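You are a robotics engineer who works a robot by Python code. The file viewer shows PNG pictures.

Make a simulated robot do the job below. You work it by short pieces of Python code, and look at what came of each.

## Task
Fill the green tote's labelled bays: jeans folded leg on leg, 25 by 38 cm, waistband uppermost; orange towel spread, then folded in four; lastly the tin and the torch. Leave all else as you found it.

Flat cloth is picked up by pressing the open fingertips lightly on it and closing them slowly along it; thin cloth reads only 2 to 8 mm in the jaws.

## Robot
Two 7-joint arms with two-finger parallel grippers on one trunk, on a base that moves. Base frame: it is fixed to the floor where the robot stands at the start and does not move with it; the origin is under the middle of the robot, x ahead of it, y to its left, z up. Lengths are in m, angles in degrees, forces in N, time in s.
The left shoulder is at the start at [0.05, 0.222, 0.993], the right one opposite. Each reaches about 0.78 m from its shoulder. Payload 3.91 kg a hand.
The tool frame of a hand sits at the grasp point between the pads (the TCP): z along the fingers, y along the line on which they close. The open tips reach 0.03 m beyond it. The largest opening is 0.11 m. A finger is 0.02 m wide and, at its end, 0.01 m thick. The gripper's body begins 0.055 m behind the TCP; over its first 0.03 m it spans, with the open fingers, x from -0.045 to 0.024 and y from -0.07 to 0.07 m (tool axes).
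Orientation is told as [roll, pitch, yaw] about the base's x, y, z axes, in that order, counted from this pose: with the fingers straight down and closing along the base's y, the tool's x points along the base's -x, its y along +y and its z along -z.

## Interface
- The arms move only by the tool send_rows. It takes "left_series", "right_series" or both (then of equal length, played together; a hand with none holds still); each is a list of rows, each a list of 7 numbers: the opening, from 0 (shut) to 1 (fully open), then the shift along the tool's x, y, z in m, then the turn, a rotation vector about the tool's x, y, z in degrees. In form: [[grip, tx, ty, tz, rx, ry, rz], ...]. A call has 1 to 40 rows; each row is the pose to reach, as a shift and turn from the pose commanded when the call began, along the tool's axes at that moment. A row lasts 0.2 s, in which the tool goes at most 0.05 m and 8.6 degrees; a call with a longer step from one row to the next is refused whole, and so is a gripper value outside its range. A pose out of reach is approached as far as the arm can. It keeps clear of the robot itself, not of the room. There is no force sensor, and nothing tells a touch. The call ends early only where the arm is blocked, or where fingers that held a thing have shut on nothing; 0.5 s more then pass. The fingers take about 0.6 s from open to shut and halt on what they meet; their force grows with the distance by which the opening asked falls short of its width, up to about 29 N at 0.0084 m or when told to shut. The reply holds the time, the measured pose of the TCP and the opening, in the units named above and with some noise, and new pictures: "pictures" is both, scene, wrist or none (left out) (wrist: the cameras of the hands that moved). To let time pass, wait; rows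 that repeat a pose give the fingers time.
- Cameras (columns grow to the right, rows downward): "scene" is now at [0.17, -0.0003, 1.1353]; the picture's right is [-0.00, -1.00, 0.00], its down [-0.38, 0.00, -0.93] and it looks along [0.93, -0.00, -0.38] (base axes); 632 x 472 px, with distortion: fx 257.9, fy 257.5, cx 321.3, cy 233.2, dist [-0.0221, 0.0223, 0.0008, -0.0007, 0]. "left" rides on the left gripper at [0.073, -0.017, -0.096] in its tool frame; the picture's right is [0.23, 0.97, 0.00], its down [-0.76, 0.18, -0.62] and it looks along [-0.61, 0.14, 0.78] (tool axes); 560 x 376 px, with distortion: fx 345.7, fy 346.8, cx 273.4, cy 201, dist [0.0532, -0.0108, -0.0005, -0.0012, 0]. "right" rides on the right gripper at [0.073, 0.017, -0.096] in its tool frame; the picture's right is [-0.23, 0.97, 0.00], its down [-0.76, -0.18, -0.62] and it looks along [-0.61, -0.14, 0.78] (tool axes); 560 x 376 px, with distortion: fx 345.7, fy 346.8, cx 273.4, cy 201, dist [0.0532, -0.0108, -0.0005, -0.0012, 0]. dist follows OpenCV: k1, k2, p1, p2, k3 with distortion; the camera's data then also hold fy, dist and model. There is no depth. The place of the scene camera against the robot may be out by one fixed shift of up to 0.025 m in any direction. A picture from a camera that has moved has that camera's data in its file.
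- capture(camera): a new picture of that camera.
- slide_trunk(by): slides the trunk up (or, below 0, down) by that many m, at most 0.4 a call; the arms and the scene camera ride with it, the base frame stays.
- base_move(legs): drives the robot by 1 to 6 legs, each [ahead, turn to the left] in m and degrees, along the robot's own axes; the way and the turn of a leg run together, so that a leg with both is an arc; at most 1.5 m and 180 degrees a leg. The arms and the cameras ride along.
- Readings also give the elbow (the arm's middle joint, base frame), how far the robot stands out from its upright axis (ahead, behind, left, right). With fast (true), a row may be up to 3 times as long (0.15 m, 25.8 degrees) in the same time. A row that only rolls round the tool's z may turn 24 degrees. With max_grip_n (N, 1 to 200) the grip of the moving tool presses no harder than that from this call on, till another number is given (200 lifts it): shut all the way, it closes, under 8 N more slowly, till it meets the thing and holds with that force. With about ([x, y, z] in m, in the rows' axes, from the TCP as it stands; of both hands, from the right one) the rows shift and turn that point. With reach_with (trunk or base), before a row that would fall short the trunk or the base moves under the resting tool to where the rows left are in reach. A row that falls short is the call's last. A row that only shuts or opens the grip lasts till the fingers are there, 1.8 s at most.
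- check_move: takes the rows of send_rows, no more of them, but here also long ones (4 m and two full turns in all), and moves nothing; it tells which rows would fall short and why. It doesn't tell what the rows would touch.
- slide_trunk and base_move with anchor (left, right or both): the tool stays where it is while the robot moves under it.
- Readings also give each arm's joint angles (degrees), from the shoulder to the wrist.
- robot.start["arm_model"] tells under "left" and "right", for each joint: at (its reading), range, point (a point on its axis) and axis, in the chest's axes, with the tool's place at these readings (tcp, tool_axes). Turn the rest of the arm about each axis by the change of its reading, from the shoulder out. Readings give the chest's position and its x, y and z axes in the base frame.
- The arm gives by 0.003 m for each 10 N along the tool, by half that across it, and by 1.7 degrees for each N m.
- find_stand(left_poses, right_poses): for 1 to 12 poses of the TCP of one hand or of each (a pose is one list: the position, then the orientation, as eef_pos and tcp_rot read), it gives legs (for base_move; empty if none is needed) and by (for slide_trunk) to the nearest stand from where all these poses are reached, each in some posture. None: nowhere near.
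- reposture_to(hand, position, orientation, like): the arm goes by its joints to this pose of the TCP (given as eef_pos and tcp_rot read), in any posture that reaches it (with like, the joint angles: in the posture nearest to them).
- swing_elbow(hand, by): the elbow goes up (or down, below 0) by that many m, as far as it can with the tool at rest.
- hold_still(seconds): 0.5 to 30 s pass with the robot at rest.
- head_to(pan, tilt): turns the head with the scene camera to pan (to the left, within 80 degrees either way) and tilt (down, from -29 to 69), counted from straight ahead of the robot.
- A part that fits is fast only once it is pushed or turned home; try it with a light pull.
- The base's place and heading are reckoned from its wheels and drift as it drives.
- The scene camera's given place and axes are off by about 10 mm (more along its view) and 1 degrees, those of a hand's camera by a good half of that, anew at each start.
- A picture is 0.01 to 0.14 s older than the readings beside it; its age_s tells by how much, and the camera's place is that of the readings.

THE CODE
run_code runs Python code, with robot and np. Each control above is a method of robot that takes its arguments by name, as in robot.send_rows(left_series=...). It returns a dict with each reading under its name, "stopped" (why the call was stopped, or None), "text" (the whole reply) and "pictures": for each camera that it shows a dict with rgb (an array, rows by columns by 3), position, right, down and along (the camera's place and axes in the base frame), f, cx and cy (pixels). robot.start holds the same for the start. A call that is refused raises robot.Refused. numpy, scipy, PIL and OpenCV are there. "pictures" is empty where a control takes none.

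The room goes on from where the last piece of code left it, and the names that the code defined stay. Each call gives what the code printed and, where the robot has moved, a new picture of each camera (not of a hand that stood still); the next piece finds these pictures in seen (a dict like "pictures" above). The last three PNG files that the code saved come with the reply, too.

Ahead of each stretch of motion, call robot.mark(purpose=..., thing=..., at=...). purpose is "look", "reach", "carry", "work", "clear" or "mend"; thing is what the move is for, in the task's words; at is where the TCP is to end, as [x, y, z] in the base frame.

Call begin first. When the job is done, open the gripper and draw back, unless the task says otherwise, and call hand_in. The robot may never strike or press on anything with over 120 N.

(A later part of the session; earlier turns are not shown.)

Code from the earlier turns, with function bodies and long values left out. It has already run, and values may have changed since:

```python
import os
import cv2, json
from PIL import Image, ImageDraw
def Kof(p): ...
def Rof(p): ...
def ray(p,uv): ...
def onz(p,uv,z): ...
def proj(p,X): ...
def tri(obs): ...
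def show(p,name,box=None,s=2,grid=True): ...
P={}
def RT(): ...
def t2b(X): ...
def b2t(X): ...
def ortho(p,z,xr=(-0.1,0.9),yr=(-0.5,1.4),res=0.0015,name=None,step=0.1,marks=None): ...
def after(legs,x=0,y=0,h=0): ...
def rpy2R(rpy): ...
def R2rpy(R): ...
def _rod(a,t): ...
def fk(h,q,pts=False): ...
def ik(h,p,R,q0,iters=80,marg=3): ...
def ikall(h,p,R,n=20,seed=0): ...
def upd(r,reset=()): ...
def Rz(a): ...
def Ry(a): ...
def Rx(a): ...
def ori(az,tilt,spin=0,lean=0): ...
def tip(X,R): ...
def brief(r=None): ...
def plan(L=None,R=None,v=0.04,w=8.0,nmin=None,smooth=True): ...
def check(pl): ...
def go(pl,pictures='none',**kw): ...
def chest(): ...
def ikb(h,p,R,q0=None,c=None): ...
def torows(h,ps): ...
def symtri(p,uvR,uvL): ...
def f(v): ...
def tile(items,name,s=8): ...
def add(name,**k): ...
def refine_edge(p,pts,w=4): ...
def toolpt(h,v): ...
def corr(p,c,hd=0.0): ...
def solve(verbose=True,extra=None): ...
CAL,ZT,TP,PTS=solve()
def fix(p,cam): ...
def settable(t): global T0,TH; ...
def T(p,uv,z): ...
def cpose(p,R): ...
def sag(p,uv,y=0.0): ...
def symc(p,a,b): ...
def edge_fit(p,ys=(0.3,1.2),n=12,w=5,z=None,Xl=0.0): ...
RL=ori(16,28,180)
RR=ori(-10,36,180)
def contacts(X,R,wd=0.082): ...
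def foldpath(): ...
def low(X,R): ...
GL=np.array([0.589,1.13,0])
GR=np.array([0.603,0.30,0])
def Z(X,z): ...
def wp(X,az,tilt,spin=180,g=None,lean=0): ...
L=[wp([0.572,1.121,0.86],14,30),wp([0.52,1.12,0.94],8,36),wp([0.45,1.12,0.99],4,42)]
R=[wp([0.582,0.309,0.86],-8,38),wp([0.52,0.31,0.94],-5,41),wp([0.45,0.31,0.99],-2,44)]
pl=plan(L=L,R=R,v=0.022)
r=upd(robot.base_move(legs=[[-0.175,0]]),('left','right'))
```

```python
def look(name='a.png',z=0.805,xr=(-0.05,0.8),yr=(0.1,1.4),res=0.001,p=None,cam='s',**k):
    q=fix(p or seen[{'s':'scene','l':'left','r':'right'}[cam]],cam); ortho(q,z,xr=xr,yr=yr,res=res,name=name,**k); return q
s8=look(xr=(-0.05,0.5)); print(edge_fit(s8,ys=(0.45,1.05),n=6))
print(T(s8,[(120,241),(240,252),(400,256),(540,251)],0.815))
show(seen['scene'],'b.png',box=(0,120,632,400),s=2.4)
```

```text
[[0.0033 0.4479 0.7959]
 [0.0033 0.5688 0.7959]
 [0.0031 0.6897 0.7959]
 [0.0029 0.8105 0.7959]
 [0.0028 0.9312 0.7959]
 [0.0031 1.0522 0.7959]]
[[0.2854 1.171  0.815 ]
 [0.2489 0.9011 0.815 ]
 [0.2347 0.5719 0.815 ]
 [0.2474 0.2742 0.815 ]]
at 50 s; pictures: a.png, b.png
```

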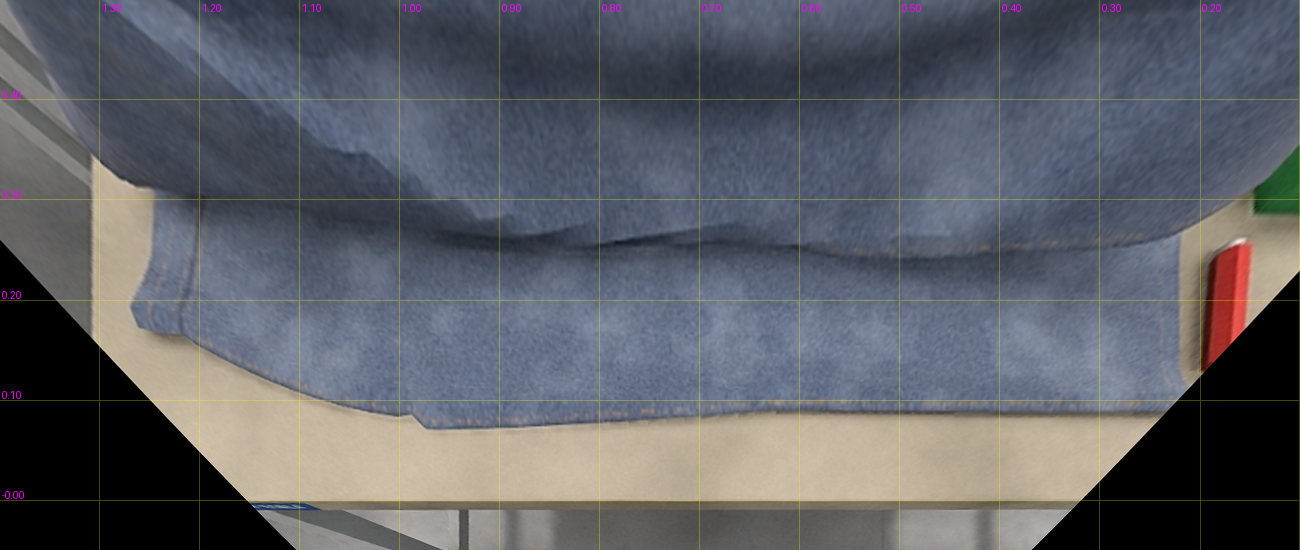

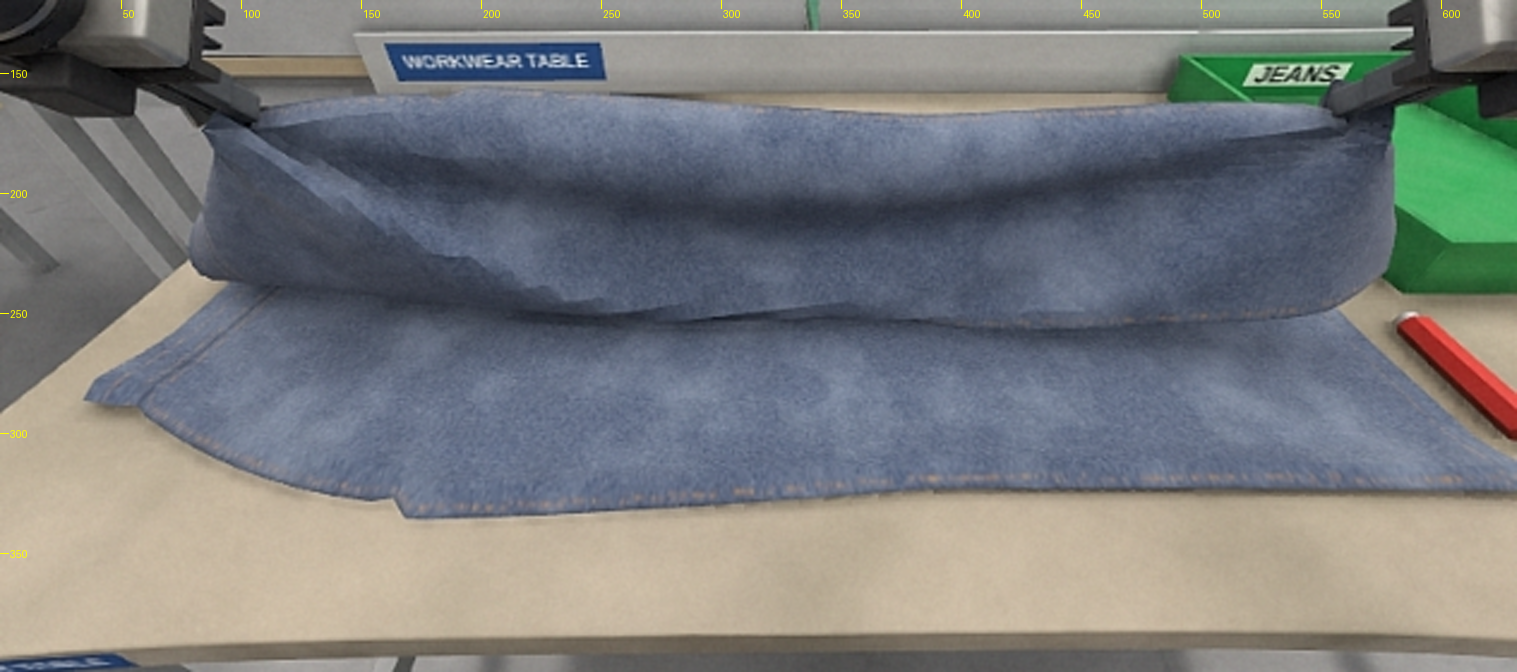

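```python
L=[wp([0.278,1.118,0.985],-2,62),wp([0.23,1.118,0.962],-6,70),wp([0.18,1.118,0.915],-9,74),wp([0.145,1.118,0.85],-10,74)]
R=[wp([0.305,0.311,0.972],0,64),wp([0.255,0.311,0.945],2,72),wp([0.175,0.311,0.90],3,74),wp([0.115,0.311,0.85],4,74)]
r=check(plan(L=L,R=R,v=0.022))
if 'every row' in r['text']:
    robot.mark(purpose='work',thing='jeans, fold far leg onto near leg',at=[float(a) for a in R[1][0]])
    r=go(plan(L=L[:2],R=R[:2],v=0.02,w=6)); brief(r)
```

```text
15 rows: every row is in reach
t 54.8 stopped None
left tcpT [0.2048 1.1191 0.9801] tipT [0.2328 1.1161 0.9697] err [-0.2 -1.6 -0.6] w 0.0035 q [103.5, 95.0, -110.5, 121.8, -146.6, 25.3, 56.7] elb [-0.2367  1.2508  1.074 ]
right tcpT [0.2289 0.3116 0.9618] tipT [0.2574 0.3128 0.9525] err [-0.4  1.5 -1. ] w 0.005 q [109.0, 91.8, -120.8, 114.5, -162.8, 21.8, 72.9] elb [-0.2194  0.2108  1.076 ]
baseT [-0.2782  0.7286] -0.2 chest z 1.0827 head [0.0, 39.9]
at 55 s; pictures: scene, right, left
```

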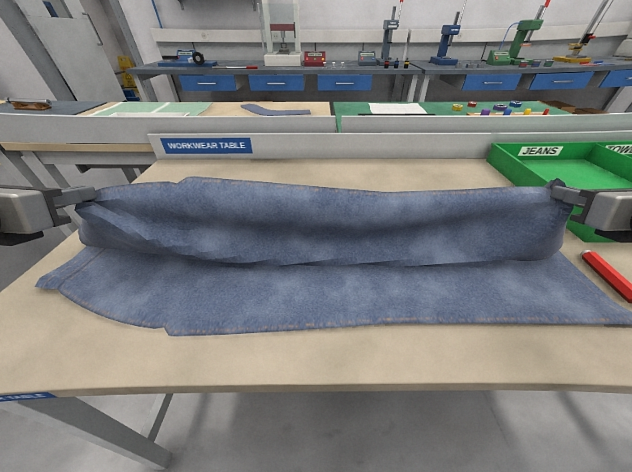

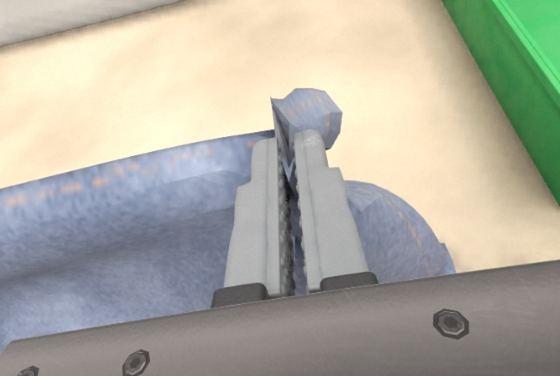

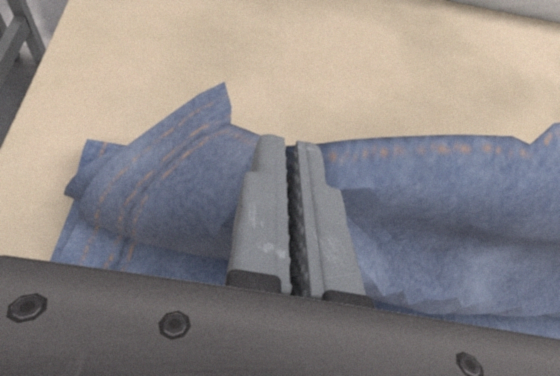

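```python
robot.mark(purpose='work',thing='jeans, fold far leg onto near leg',at=[float(a) for a in R[-1][0]])
r=go(plan(L=L[2:],R=R[2:],v=0.02,w=6)); brief(r)
show(robot.capture(camera='scene')['pictures']['scene'],'b.png',box=(0,120,632,400),s=2.4)
```

```text
t 57.9 stopped None
left tcpT [0.1216 1.123  0.877 ] tipT [0.1499 1.118  0.8686] err [ 2.5  0.5 10.1] w 0.0035 q [124.5, 119.0, -146.5, 124.8, -164.9, 8.3, 48.7] elb [-0.3332  1.2185  0.992 ]
right tcpT [0.0886 0.3091 0.8663] tipT [0.1173 0.3113 0.8579] err [-0.1 -0.  -0.6] w 0.005 q [121.3, 129.5, -142.7, 126.2, -151.7, 8.2, 30.9] elb [-0.3757  0.2709  0.975 ]
baseT [-0.2782  0.7286] -0.2 chest z 1.0819 head [0.0, 39.9]
at 58 s; pictures: scene, right, left, b.png
```

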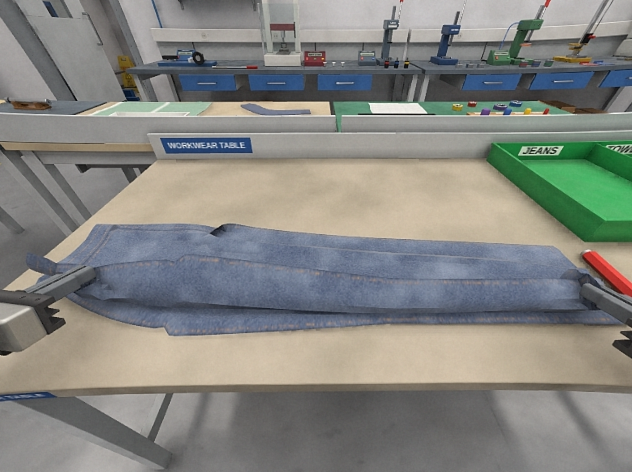

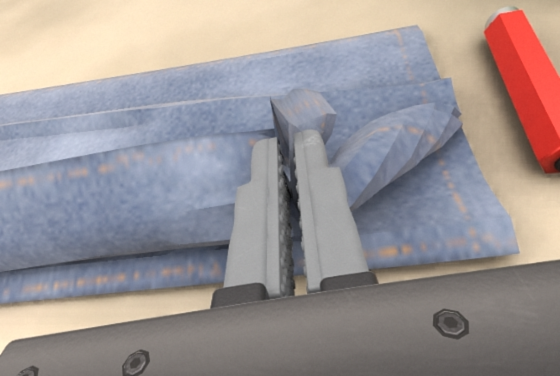

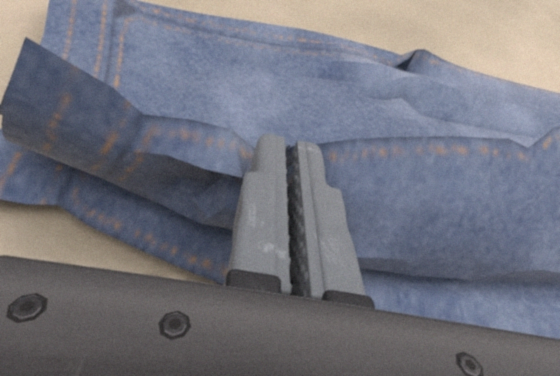

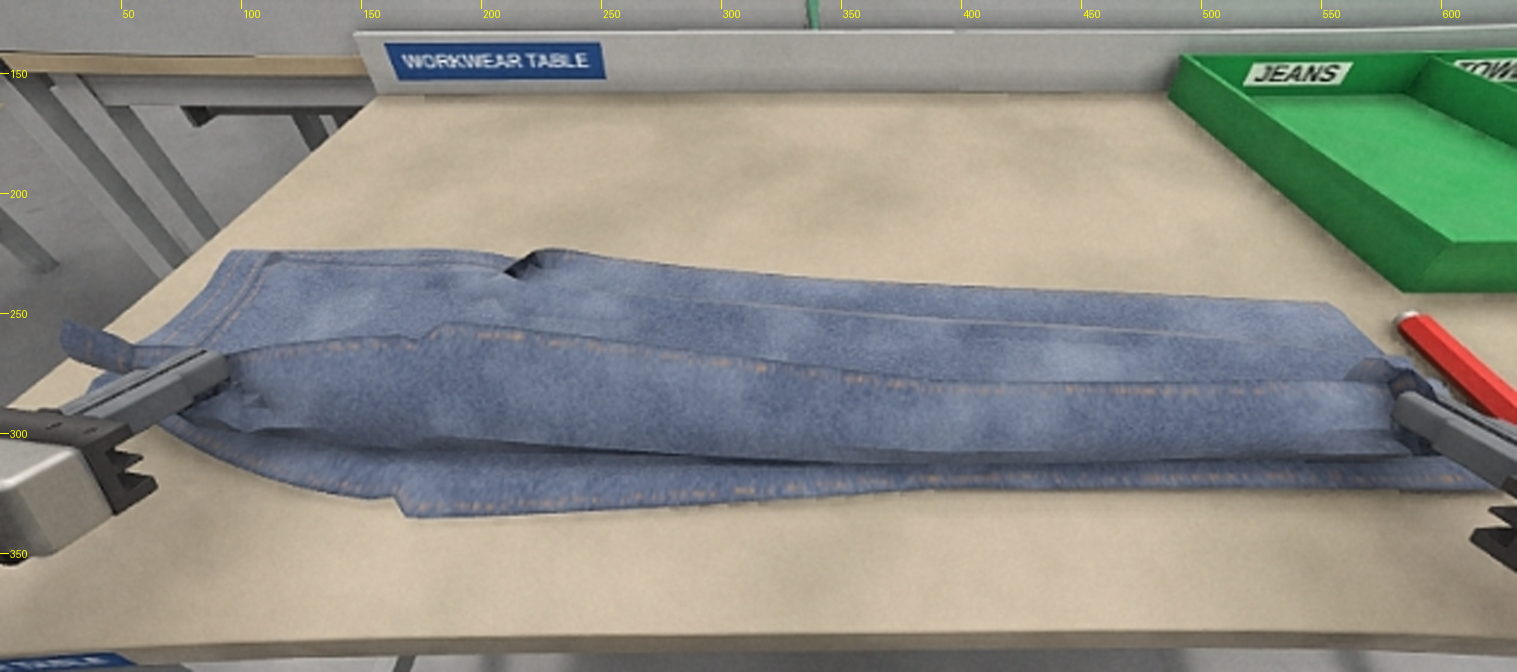

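```python
s9=look(z=0.812,xr=(-0.05,0.5)); look('b.png',z=0.812,xr=(0.0,0.4),yr=(0.1,0.7),res=0.0006,cam='r',step=0.05); look('c.png',z=0.812,xr=(0.05,0.45),yr=(0.75,1.35),res=0.0006,cam='l',step=0.05)
```

```text
at 58 s; pictures: a.png, b.png, c.png
```

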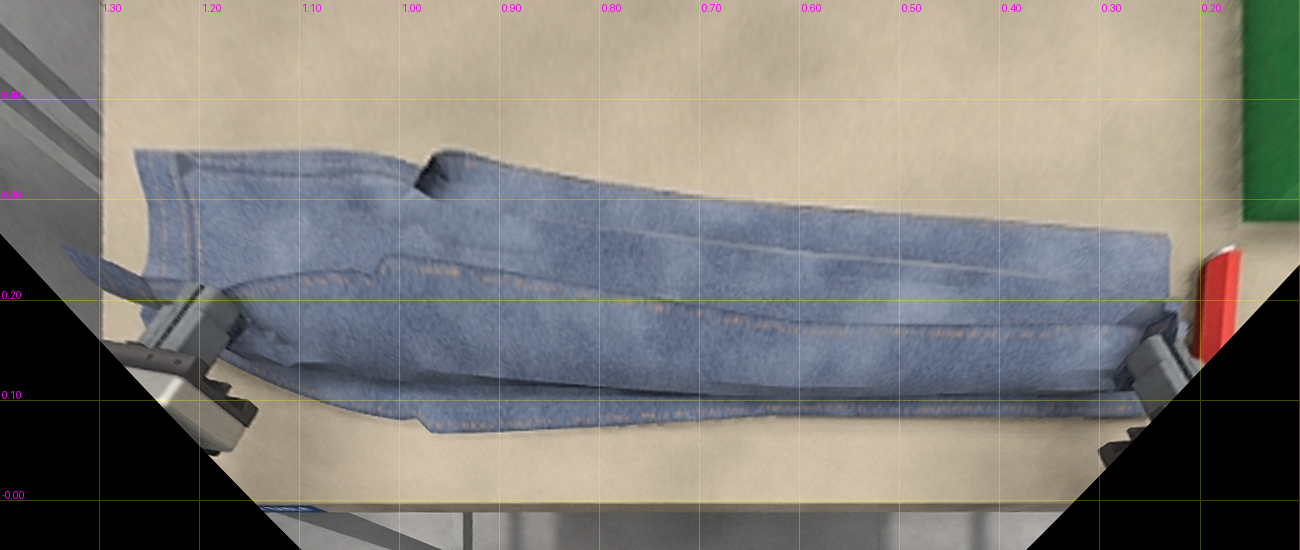

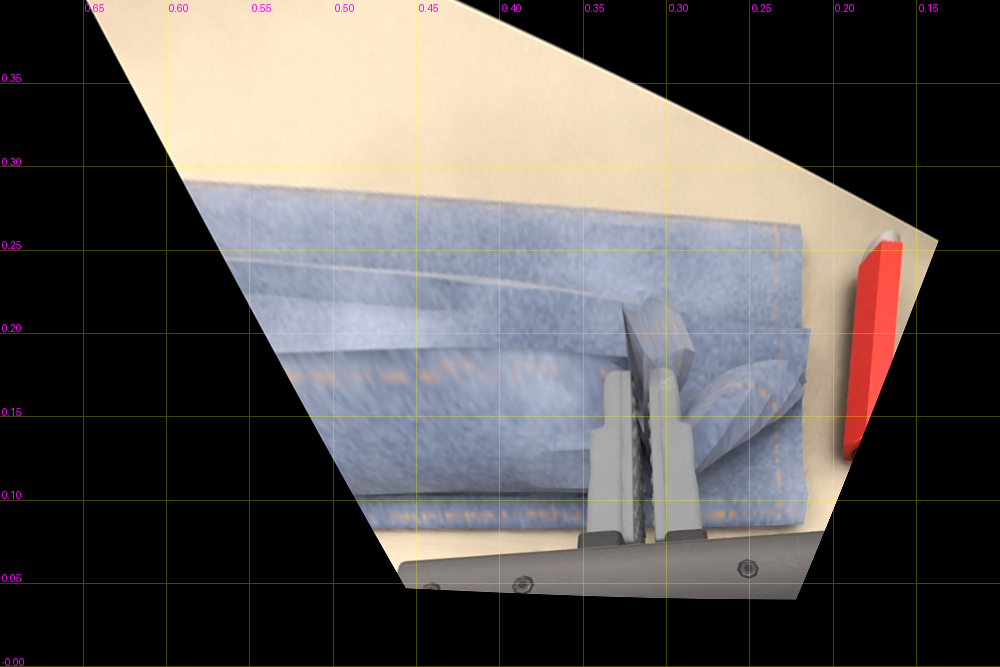

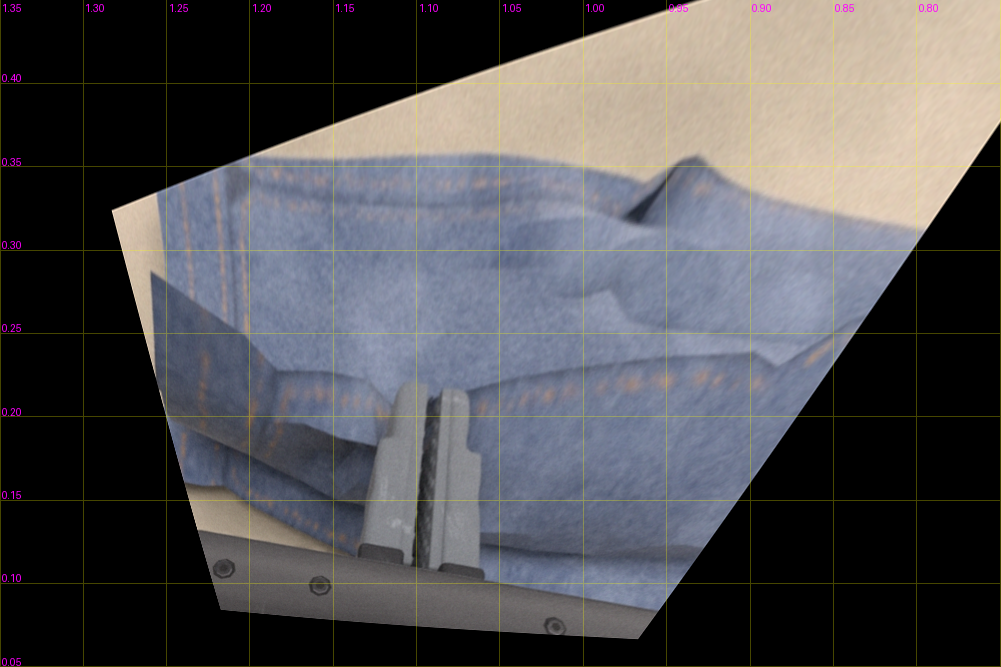

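```python
L=[wp([0.19,1.118,0.925],-8,68),wp([0.26,1.118,0.985],-4,62),wp([0.34,1.118,1.005],-2,60),wp([0.345,1.118,0.985],-2,60),wp([0.285,1.118,0.96],-5,63),wp([0.225,1.118,0.91],-8,66),wp([0.182,1.118,0.855],-9,68)]
R=[wp([0.16,0.311,0.92],3,68),wp([0.25,0.311,0.98],0,64),wp([0.365,0.311,0.985],0,60),wp([0.375,0.311,0.95],0,60),wp([0.305,0.311,0.925],1,63),wp([0.235,0.311,0.89],2,66),wp([0.18,0.311,0.85],3,68)]
pl=plan(L=L,R=R,v=0.027); r=check(pl)
if 'every row' in r['text']:
    robot.mark(purpose='mend',thing='jeans, lay the top leg square on the lower one',at=[float(a) for a in R[-1][0]])
    r=go(pl,pictures='both'); brief(r)
    look(z=0.812,xr=(-0.05,0.5),p=r['pictures']['scene']); look('b.png',z=0.812,xr=(0.0,0.4),yr=(0.1,0.7),res=0.0006,cam='r',step=0.05,p=r['pictures']['right']); look('c.png',z=0.812,xr=(0.05,0.45),yr=(0.75,1.35),res=0.0006,cam='l',step=0.05,p=r['pictures']['left'])
```

```text
25 rows: right hand would fall short: row 24, 25 (row 24: joint 3, 5 at its end (1 is at the shoulder); short by 0.012 m and 1.0 degrees; another posture of the arm reaches the last pose; with reach_with the robot looks for a place from which the rows are in reach)
at 59 s; pictures: scene
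```

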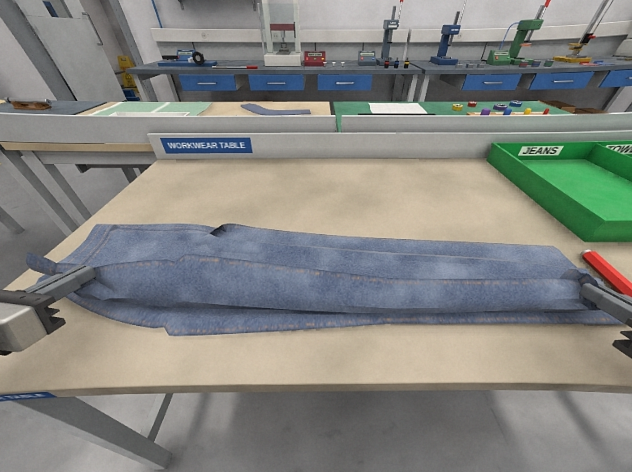

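```python
for tl in (62,58,54):
    L=[wp([0.19,1.118,0.925],-8,66),wp([0.26,1.118,0.985],-4,60),wp([0.34,1.118,1.005],-2,58),wp([0.345,1.118,0.985],-2,58),wp([0.285,1.118,0.96],-4,tl),wp([0.225,1.118,0.91],-6,tl),wp([0.182,1.118,0.855],-6,tl)]
    R=[wp([0.16,0.311,0.92],2,66),wp([0.25,0.311,0.98],0,60),wp([0.365,0.311,0.985],0,58),wp([0.375,0.311,0.95],0,58),wp([0.305,0.311,0.925],0,tl),wp([0.235,0.311,0.89],0,tl),wp([0.18,0.311,0.85],0,tl)]
    pl=plan(L=L,R=R,v=0.027); r=check(pl)
    if 'every row' in r['text']: break
if 'every row' in r['text']:
    robot.mark(purpose='mend',thing='jeans, lay the top leg square on the lower one',at=[float(a) for a in R[-1][0]])
    r=go(pl,pictures='both'); brief(r)
    look(z=0.812,xr=(-0.05,0.5),p=r['pictures']['scene']); look('b.png',z=0.812,xr=(0.0,0.4),yr=(0.1,0.7),res=0.0006,cam='r',step=0.05,p=r['pictures']['right']); look('c.png',z=0.812,xr=(0.05,0.45),yr=(0.75,1.35),res=0.0006,cam='l',step=0.05,p=r['pictures']['left'])
```

```text
25 rows: every row is in reach
t 64.2 stopped None
left tcpT [0.1625 1.1197 0.8889] tipT [0.1888 1.1168 0.8747] err [ 2.6 -0.6 11.9] w 0.0035 q [103.3, 98.5, -124.7, 123.8, -160.0, 23.1, 64.6] elb [-0.2559  1.2493  1.065 ]
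right tcpT [0.158  0.3113 0.8725] tipT [0.1845 0.3114 0.8584] err [0.3 0.3 0.5] w 0.005 q [119.1, 102.9, -140.7, 121.8, -163.7, 25.6, 65.1] elb [-0.2692  0.2155  1.043 ]
baseT [-0.2782  0.7286] -0.2 chest z 1.0829 head [0.0, 39.9]
at 65 s; pictures: scene, right, left, a.png, b.png, c.png
```

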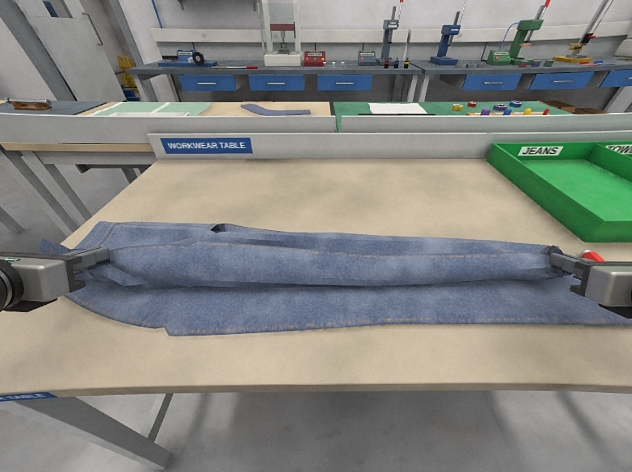

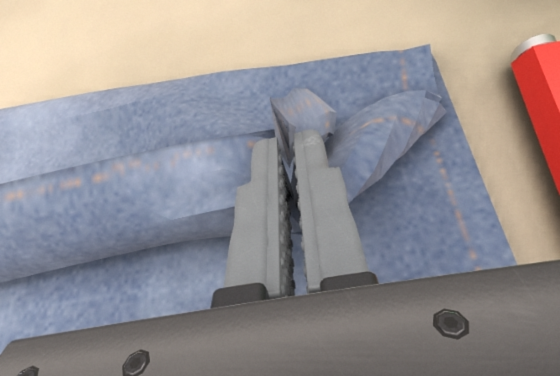

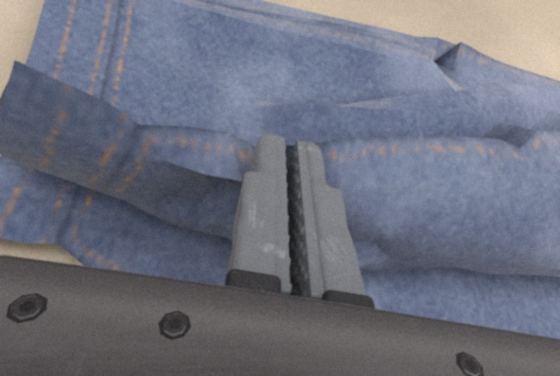

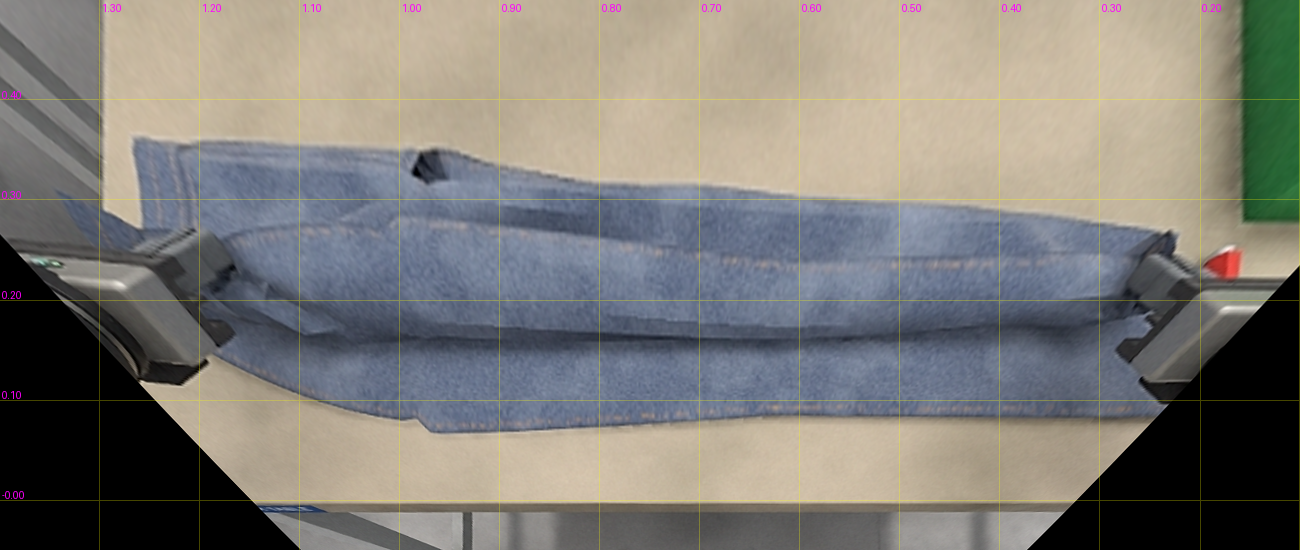

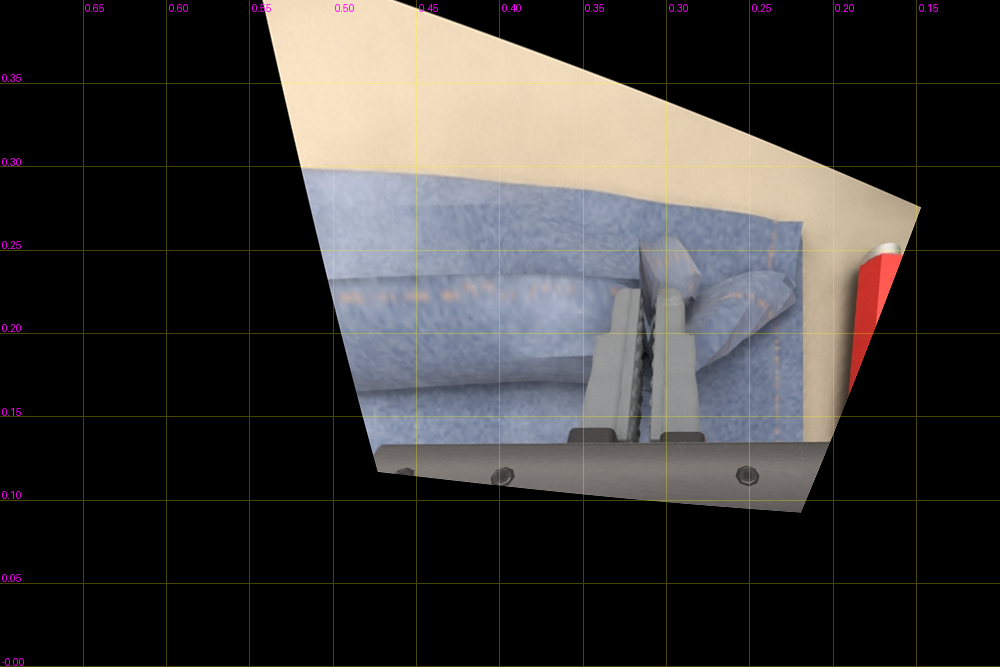

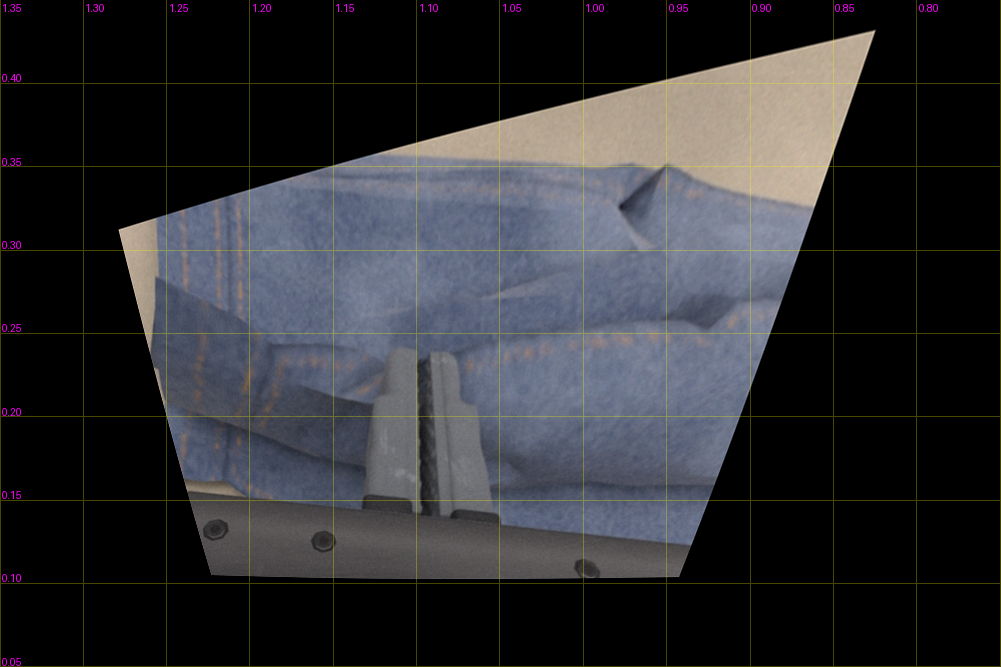

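```python
def extra(r): 
    return [l for l in r['text'].split('\n') if not any(l.startswith(k) for k in('t:','left_','right_','trunk travel','robot x','stands out','chest','head pan'))]
print(extra(r))
upd(r,('left','right'))
_go=go
def go(pl,pictures='none',**kw):
    r=_go(pl,pictures,**kw); e=extra(r)
    if e: print('NOTE',e)
    return r
L=[wp([0.178,1.118,0.868],-6,62,g=0.3),wp([0.12,1.118,0.885],-4,55,g=0.45),wp([0.08,1.13,0.96],0,35,g=0.6)]
R=[wp([0.172,0.311,0.852],0,62,g=0.3),wp([0.11,0.311,0.875],0,55,g=0.45),wp([0.08,0.32,0.96],0,35,g=0.6)]
pl=plan(L=L,R=R,v=0.025,nmin=[2,1,1]); r=check(pl)
if 'every row' in r['text']:
    robot.mark(purpose='clear',thing='jeans',at=[float(a) for a in R[-1][0]])
    r=go(pl,pictures='both'); brief(r)
    look(z=0.812,xr=(-0.05,0.5),p=r['pictures']['scene'])
```

```text
["left joints allow a turn about the tool's z of: [240.0, -120.0]", "right joints allow a turn about the tool's z of: [110.0, -230.0]"]
9 rows: every row is in reach
NOTE ["left joints allow a turn about the tool's z of: [200.0, -140.0]", "right joints allow a turn about the tool's z of: [140.0, -190.0]"]
t 68.0 stopped None
left tcpT [0.0703 1.131  0.9882] tipT [0.0876 1.131  0.9637] err [ 0.1  1.  -1.5] w 0.0654 q [93.3, 106.7, -78.3, 133.4, -96.8, 70.1, 28.7] elb [-0.2985  1.2434  1.083 ]
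right tcpT [0.0698 0.32   0.9895] tipT [0.0871 0.3199 0.965 ] err [-0.3 -0.  -0.2] w 0.0659 q [95.8, 107.6, -80.1, 132.0, -96.1, 71.0, 26.5] elb [-0.3006  0.2188  1.079 ]
baseT [-0.2782  0.7286] -0.2 chest z 1.0827 head [0.0, 39.9]
at 68 s; pictures: scene, right, left, a.png
```

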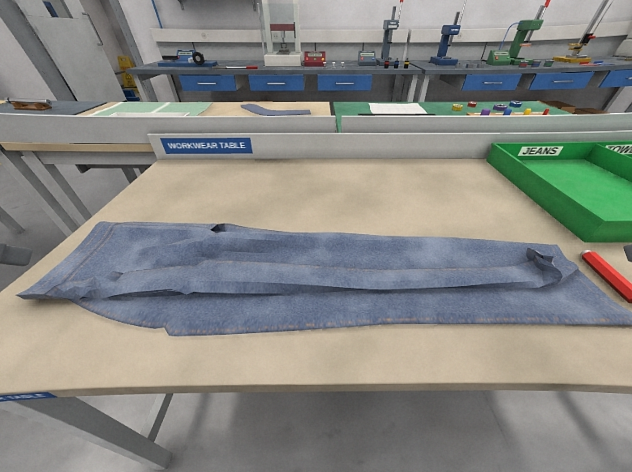

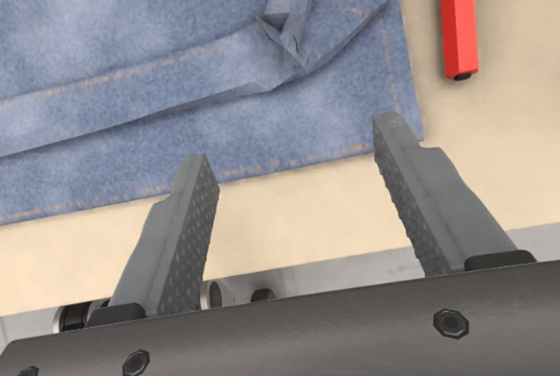

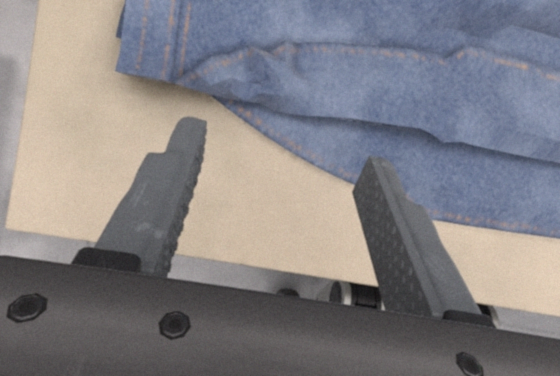

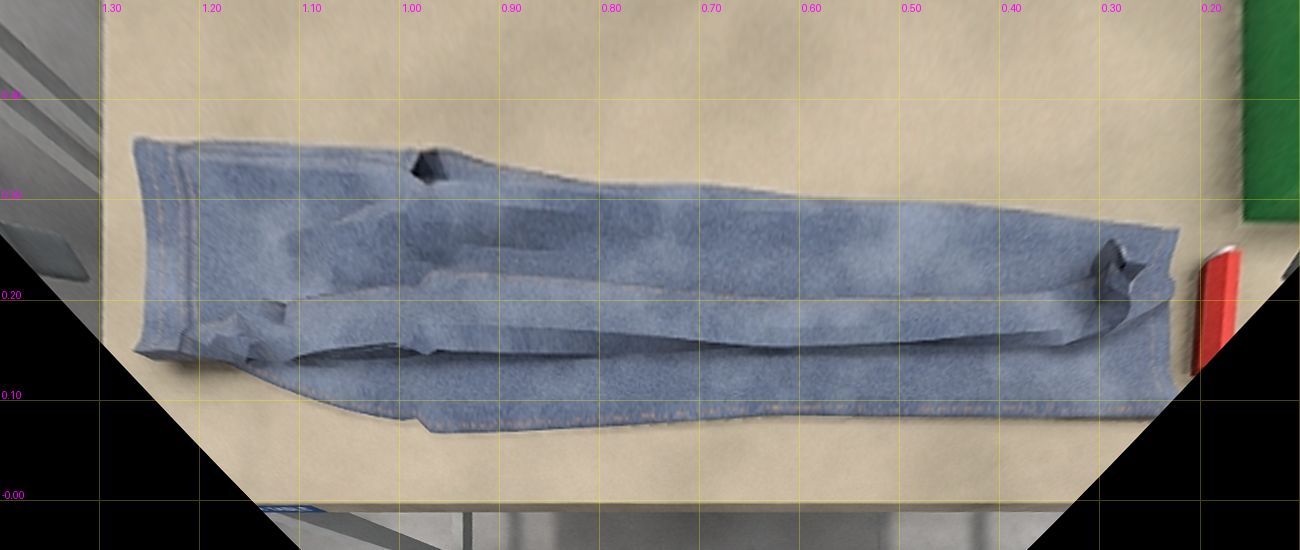

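```python
P['l10']=seen['left'];P['r10']=seen['right'];P['s10']=seen['scene']
show(P['r10'],'a.png',box=(0,0,500,240),s=3);show(P['l10'],'b.png',box=(80,0,560,240),s=3)
tile([(P['s10'],(10,205,320,345)),],'c1.png',s=4.5);tile([(P['s10'],(320,205,632,345)),],'c2.png',s=4.5)
a=Image.open('c1.png');b=Image.open('c2.png');I=Image.new('RGB',(b.size[0],a.size[1]*2));I.paste(a,(0,0));I.paste(b,(0,a.size[1]));os.remove('c1.png');os.remove('c2.png');I.save('c.png')
```

```text
at 68 s; pictures: a.png, b.png, c.png
```

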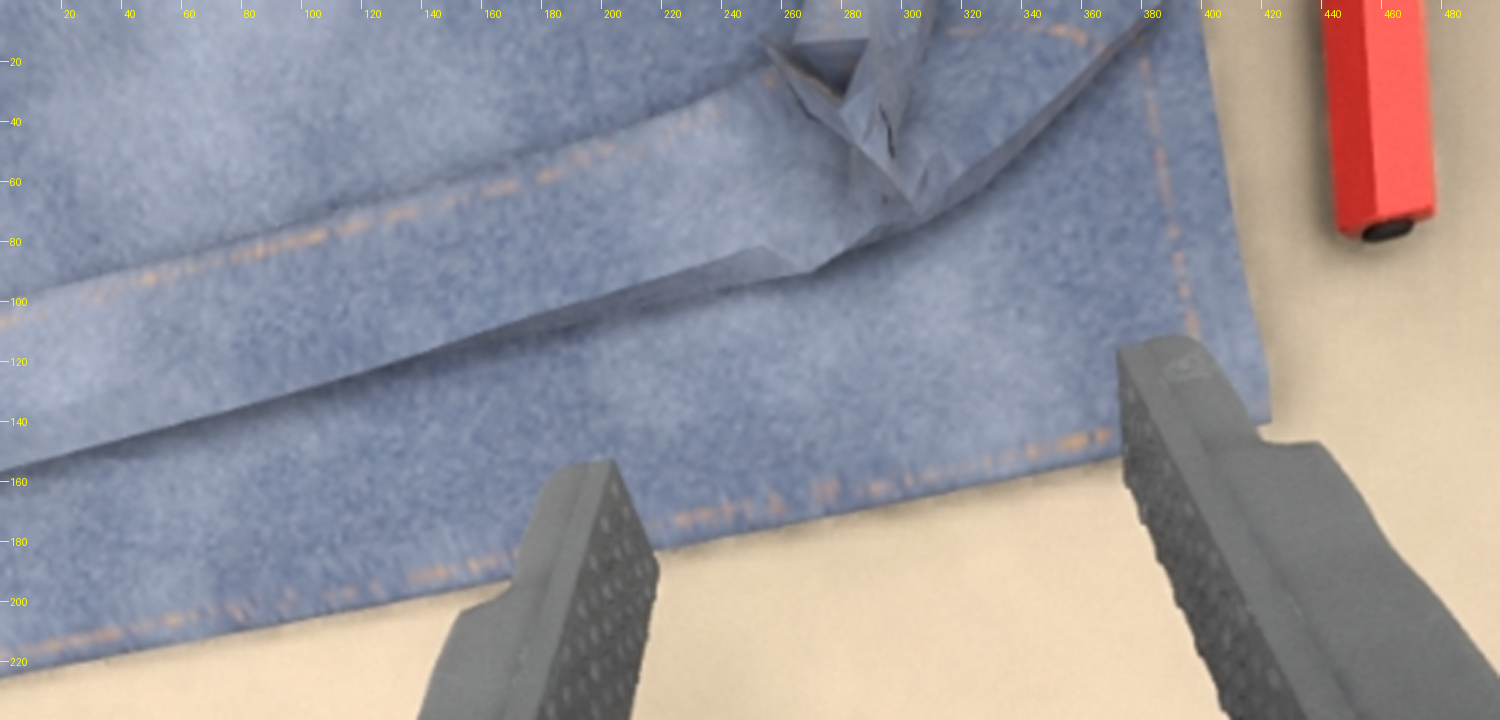

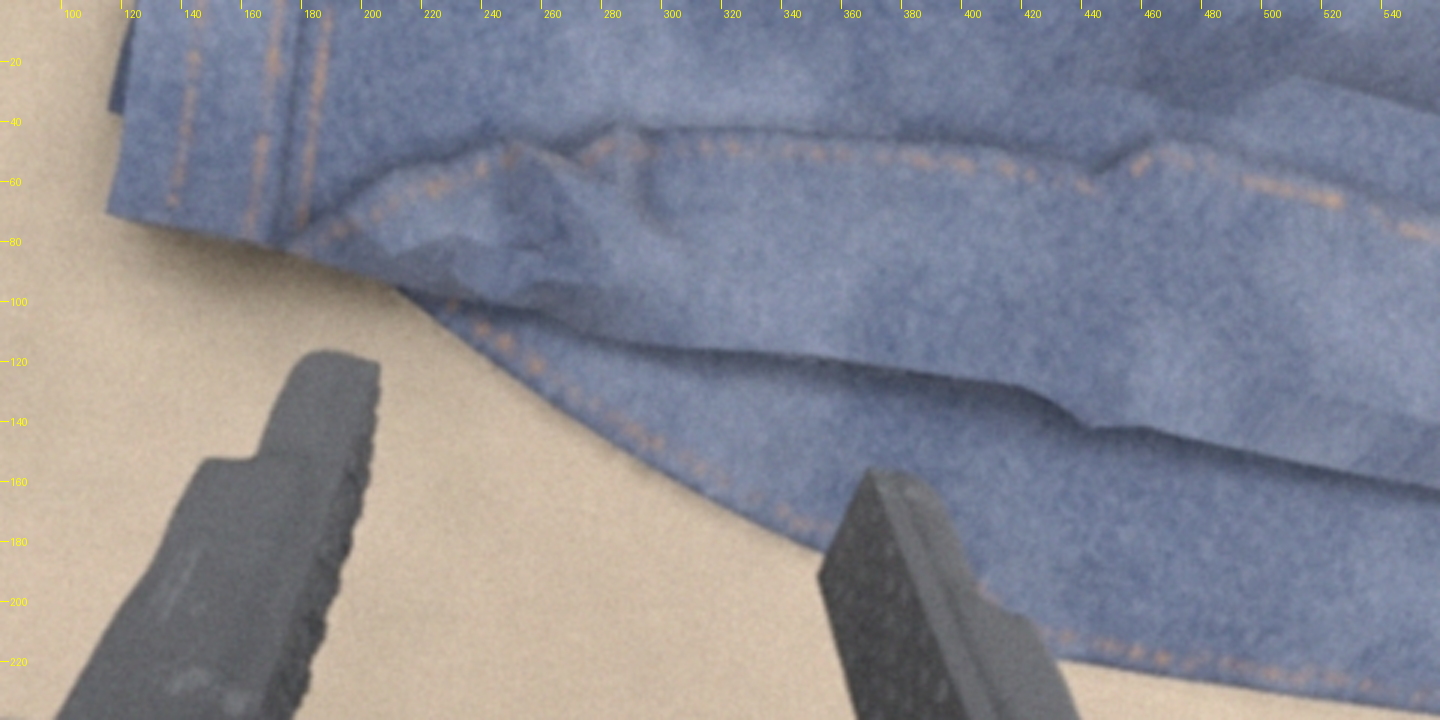

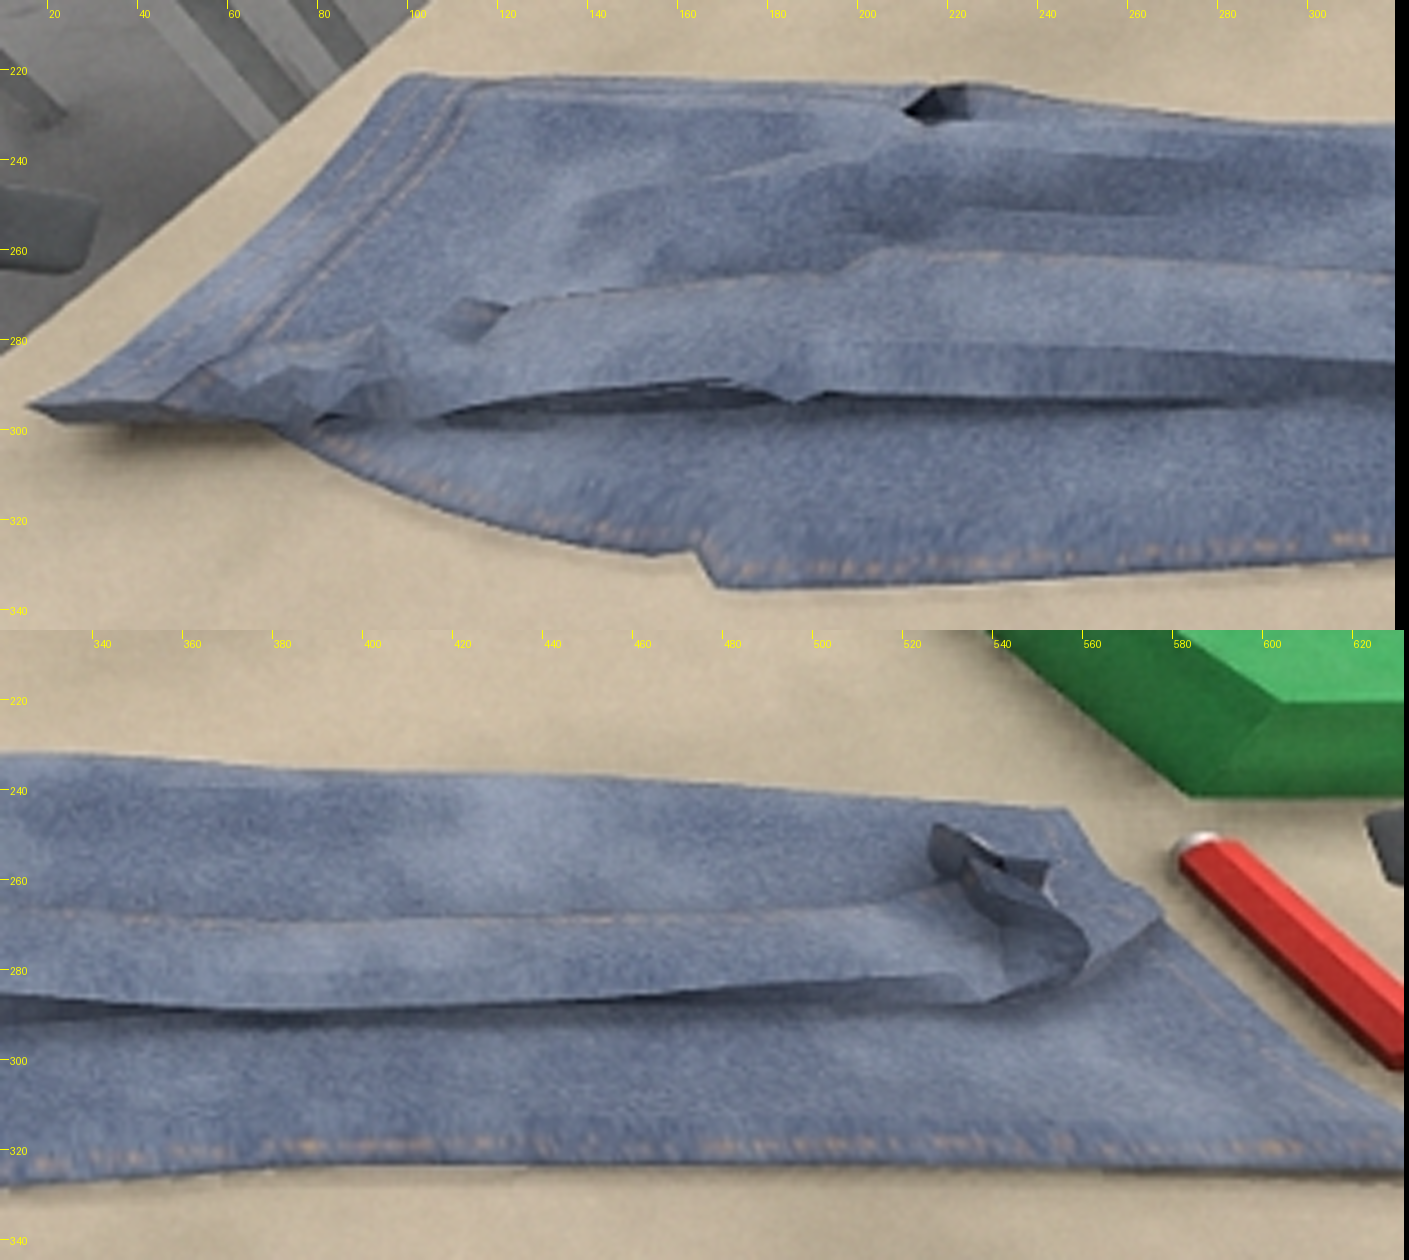

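```python
l10=fix(P['l10'],'l');r10=fix(P['r10'],'r');s10=fix(P['s10'],'s')
def tr(*o):
    X,e=tri(o); return b2t(X),np.round(np.ravel(e),1)
print(tr((l10,(444,57)),(s10,(197,265)))); print(tr((l10,(251,47)),(s10,(93,276.5)))); print(tr((l10,(115,70)),(s10,(15.5,294.5))))
print(tr((l10,(443,142)),(s10,(186,294)))); print(tr((r10,(254,13)),(s10,(533,255)))); print(tr((r10,(268,90)),(s10,(538,287))))
def sweep(pa,pb,xr,yr,zs,res=0.002,win=0.03,name=None):
    best=[]; k=int(win/res)|1
    def prep(p,z):
        im=ortho(p,z,xr,yr,res).astype(np.float32); m=(im.sum(2)>0).astype(np.float32); g=np.log(im.mean(2)+5)
        g=cv2.GaussianBlur(g,(0,0),0.002/res)-cv2.GaussianBlur(g,(0,0),0.02/res); return g,m
    for z in zs:
        a,ma=prep(pa,z);b,mb=prep(pb,z); B=lambda x:cv2.blur(x,(k,k))
        n=(B(a*b)-B(a)*B(b))/np.sqrt((B(a*a)-B(a)**2+1e-6)*(B(b*b)-B(b)**2+1e-6)); n[B(ma*mb)<0.99]=-1; best.append(n)
    best=np.array(best); H=np.array(zs)[best.argmax(0)]; C=best.max(0)
    return H,C
def table_print(H,C,xr,yr,res,step=0.02,thr=0.6):
    n=int(round(step/res)); ys=np.arange(yr[1],yr[0],-res)[::n]
    print('     '+' '.join('%4d'%round(y*100) for y in ys))
    for i,x in enumerate(np.arange(xr[1],xr[0],-res)):
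        if i%n==0: print('%4d '%round(x*100)+' '.join('%4d'%round((h-ZT)*1000) if c>thr else '   .' for h,c in zip(H[i,::n],C[i,::n])))
zs=np.arange(0.79,0.85,0.002)
for p,xr,yr in((l10,(0.05,0.27),(0.86,1.26)),(r10,(0.05,0.25),(0.2,0.6))):
    H,C=sweep(p,s10,xr,yr,zs); table_print(H,C,xr,yr,0.002)
```

```text
(array([0.2171, 0.9817, 0.8081]), array([ 1.3, -1.6, -0.3,  0.7]))
(array([0.1787, 1.1523, 0.8232]), array([-0.4,  0.7,  0.3, -0.3]))
(array([0.1378, 1.2472, 0.8264]), array([ 0.7, -0.9, -0.7,  0.4]))
(array([0.1414, 0.9708, 0.8165]), array([ 0.4, -0.5, -0.2,  0.3]))
(array([0.2064, 0.3296, 0.8432]), array([-0.6, -1.1,  0.3,  0.4]))
(array([0.1582, 0.3337, 0.8089]), array([-0.2, -0.3,  0.2,  0.2]))
      126  124  122  120  118  116  114  112  110  108  106  104  102  100   98   96   94   92   90   88
  27    .    .    .    .    .    .    .    .    .    .    .    .    .    .    .    .    .    .    .    .
  25    .    .    .    .    .    .    .    .    .    .    .    .    .    .    .    .    .    .    .    .
  23    .    .    .    .    .    .    .    .    .    .    .   14   16   16    .   40   52    .    .    .
  21    .    .    .    .    .    .    4    .    .    .    .   32   34    .   42   20   22    .    .    .
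  19    .    .    .    .    .    .    .   24    .    .   -4    .    .   22    .   24   22   24    .    6
  17   -6   -6   -6    4    .    .    .   34   24   24   24   26    .    .   30   30   28   30    .    .
  15    .   24   24   10    8   18   22   30   22   24   26   28   28   26   22   24   24   22   20   18
  13   -6    0    4   12    8    6   18   16   20   24   10   20   20   10    8   12   12   10   12   10
  11    .    .    .   -6    .    .   18   12    8   12   10   20   -6   -6    .   18   10    8   10   10
   9    .    .    .    .    .    8   22    4   20   14    8    .    .   38    .   46   42   14   10   10
   7    .    .    .    .    .   10   44   40   46    4   -4    .    .    .    .    .    8    6    6    6
   5    .    .    .   -6    .   16   38   46   10   28   30    .   40    4   -4   10   10    8    2    4
       60   58   56   54   52   50   48   46   44   42   40   38   36   34   32   30   28   26   24   22
  25    .    .   -4    .   -6   10   10   10   10    8    .    .    .    .    .    .    .    .    .    .
  23    .    .    2    .   10   10   10   10   10    8    .    .    .    .    .    .    .    .    .    .
  21    .    .    .    .   16   32   16   16   16   14   34   30   32    .    .    .    .    .    .    .
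  19    .    0    .   12   18   18   18   20    .   18    .    .    .    .    .    .    .   20    .    .
  17    2    6    .   12   20   16   20   22   22   24   24   24   24   16   20   10    .   -6    .    2
  15    .    .   14   16   18   18   18   20   20    0    2    6    6    8   -4    2    4    4    2    .
  13    6    6    6    6    6    6    6    6    6    .    6    6    6    6    4    4    4    .    .    .
  11    8    8    8    8    8   10   20    .    .    .   38    .    6    8    8    8   -6    .    .    .
   9    8    8    6    6    4    4    4    .    .   50    .    4    4    4    4    4    4    .    .    .
   7    2    2    2    2    2    4    .    .    .    .    .    .    2    2    2    4    6    .    .    .
at 68 s; pictures: none, as the robot has not moved
```

```python
def extra(r): 
    return [l for l in r['text'].split('\n') if not any(l.startswith(k) for k in('t:','left_','right_','trunk travel','robot x','stands out','chest','head pan','left joints','right joints'))]
L=[wp([0.255,0.97,0.87],0,-12,g=0.7)]
R=[wp([0.23,0.305,0.895],0,0,g=0.7)]
pl=plan(L=L,R=R,v=0.035); r=check(pl)
if 'every row' in r['text']:
    robot.mark(purpose='mend',thing='jeans, turned-back edge of the top leg',at=[float(a) for a in R[-1][0]])
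    r=go(pl,pictures='wrist'); brief(r); P['r11']=r['pictures']['right'];P['l11']=r['pictures']['left']
    show(P['r11'],'a.png',s=2.5)
```

```text
8 rows: every row is in reach
t 70.3 stopped None
left tcpT [0.2538 0.971  0.8993] tipT [0.2474 0.9711 0.87  ] err [ 1.3  1.  -1.9] w 0.0774 q [88.6, 31.8, -86.6, 60.9, -86.4, 102.4, 30.1] elb [0.032  1.0928 1.077 ]
right tcpT [0.23   0.3044 0.9238] tipT [0.23   0.3044 0.8938] err [ 0.  -0.6 -1.2] w 0.0771 q [92.7, 57.9, -88.1, 69.2, -90.1, 94.5, 11.5] elb [-0.0549  0.2674  1.091 ]
baseT [-0.2782  0.7286] -0.2 chest z 1.0824 head [0.0, 39.9]
at 70 s; pictures: scene, right, left, a.png
```

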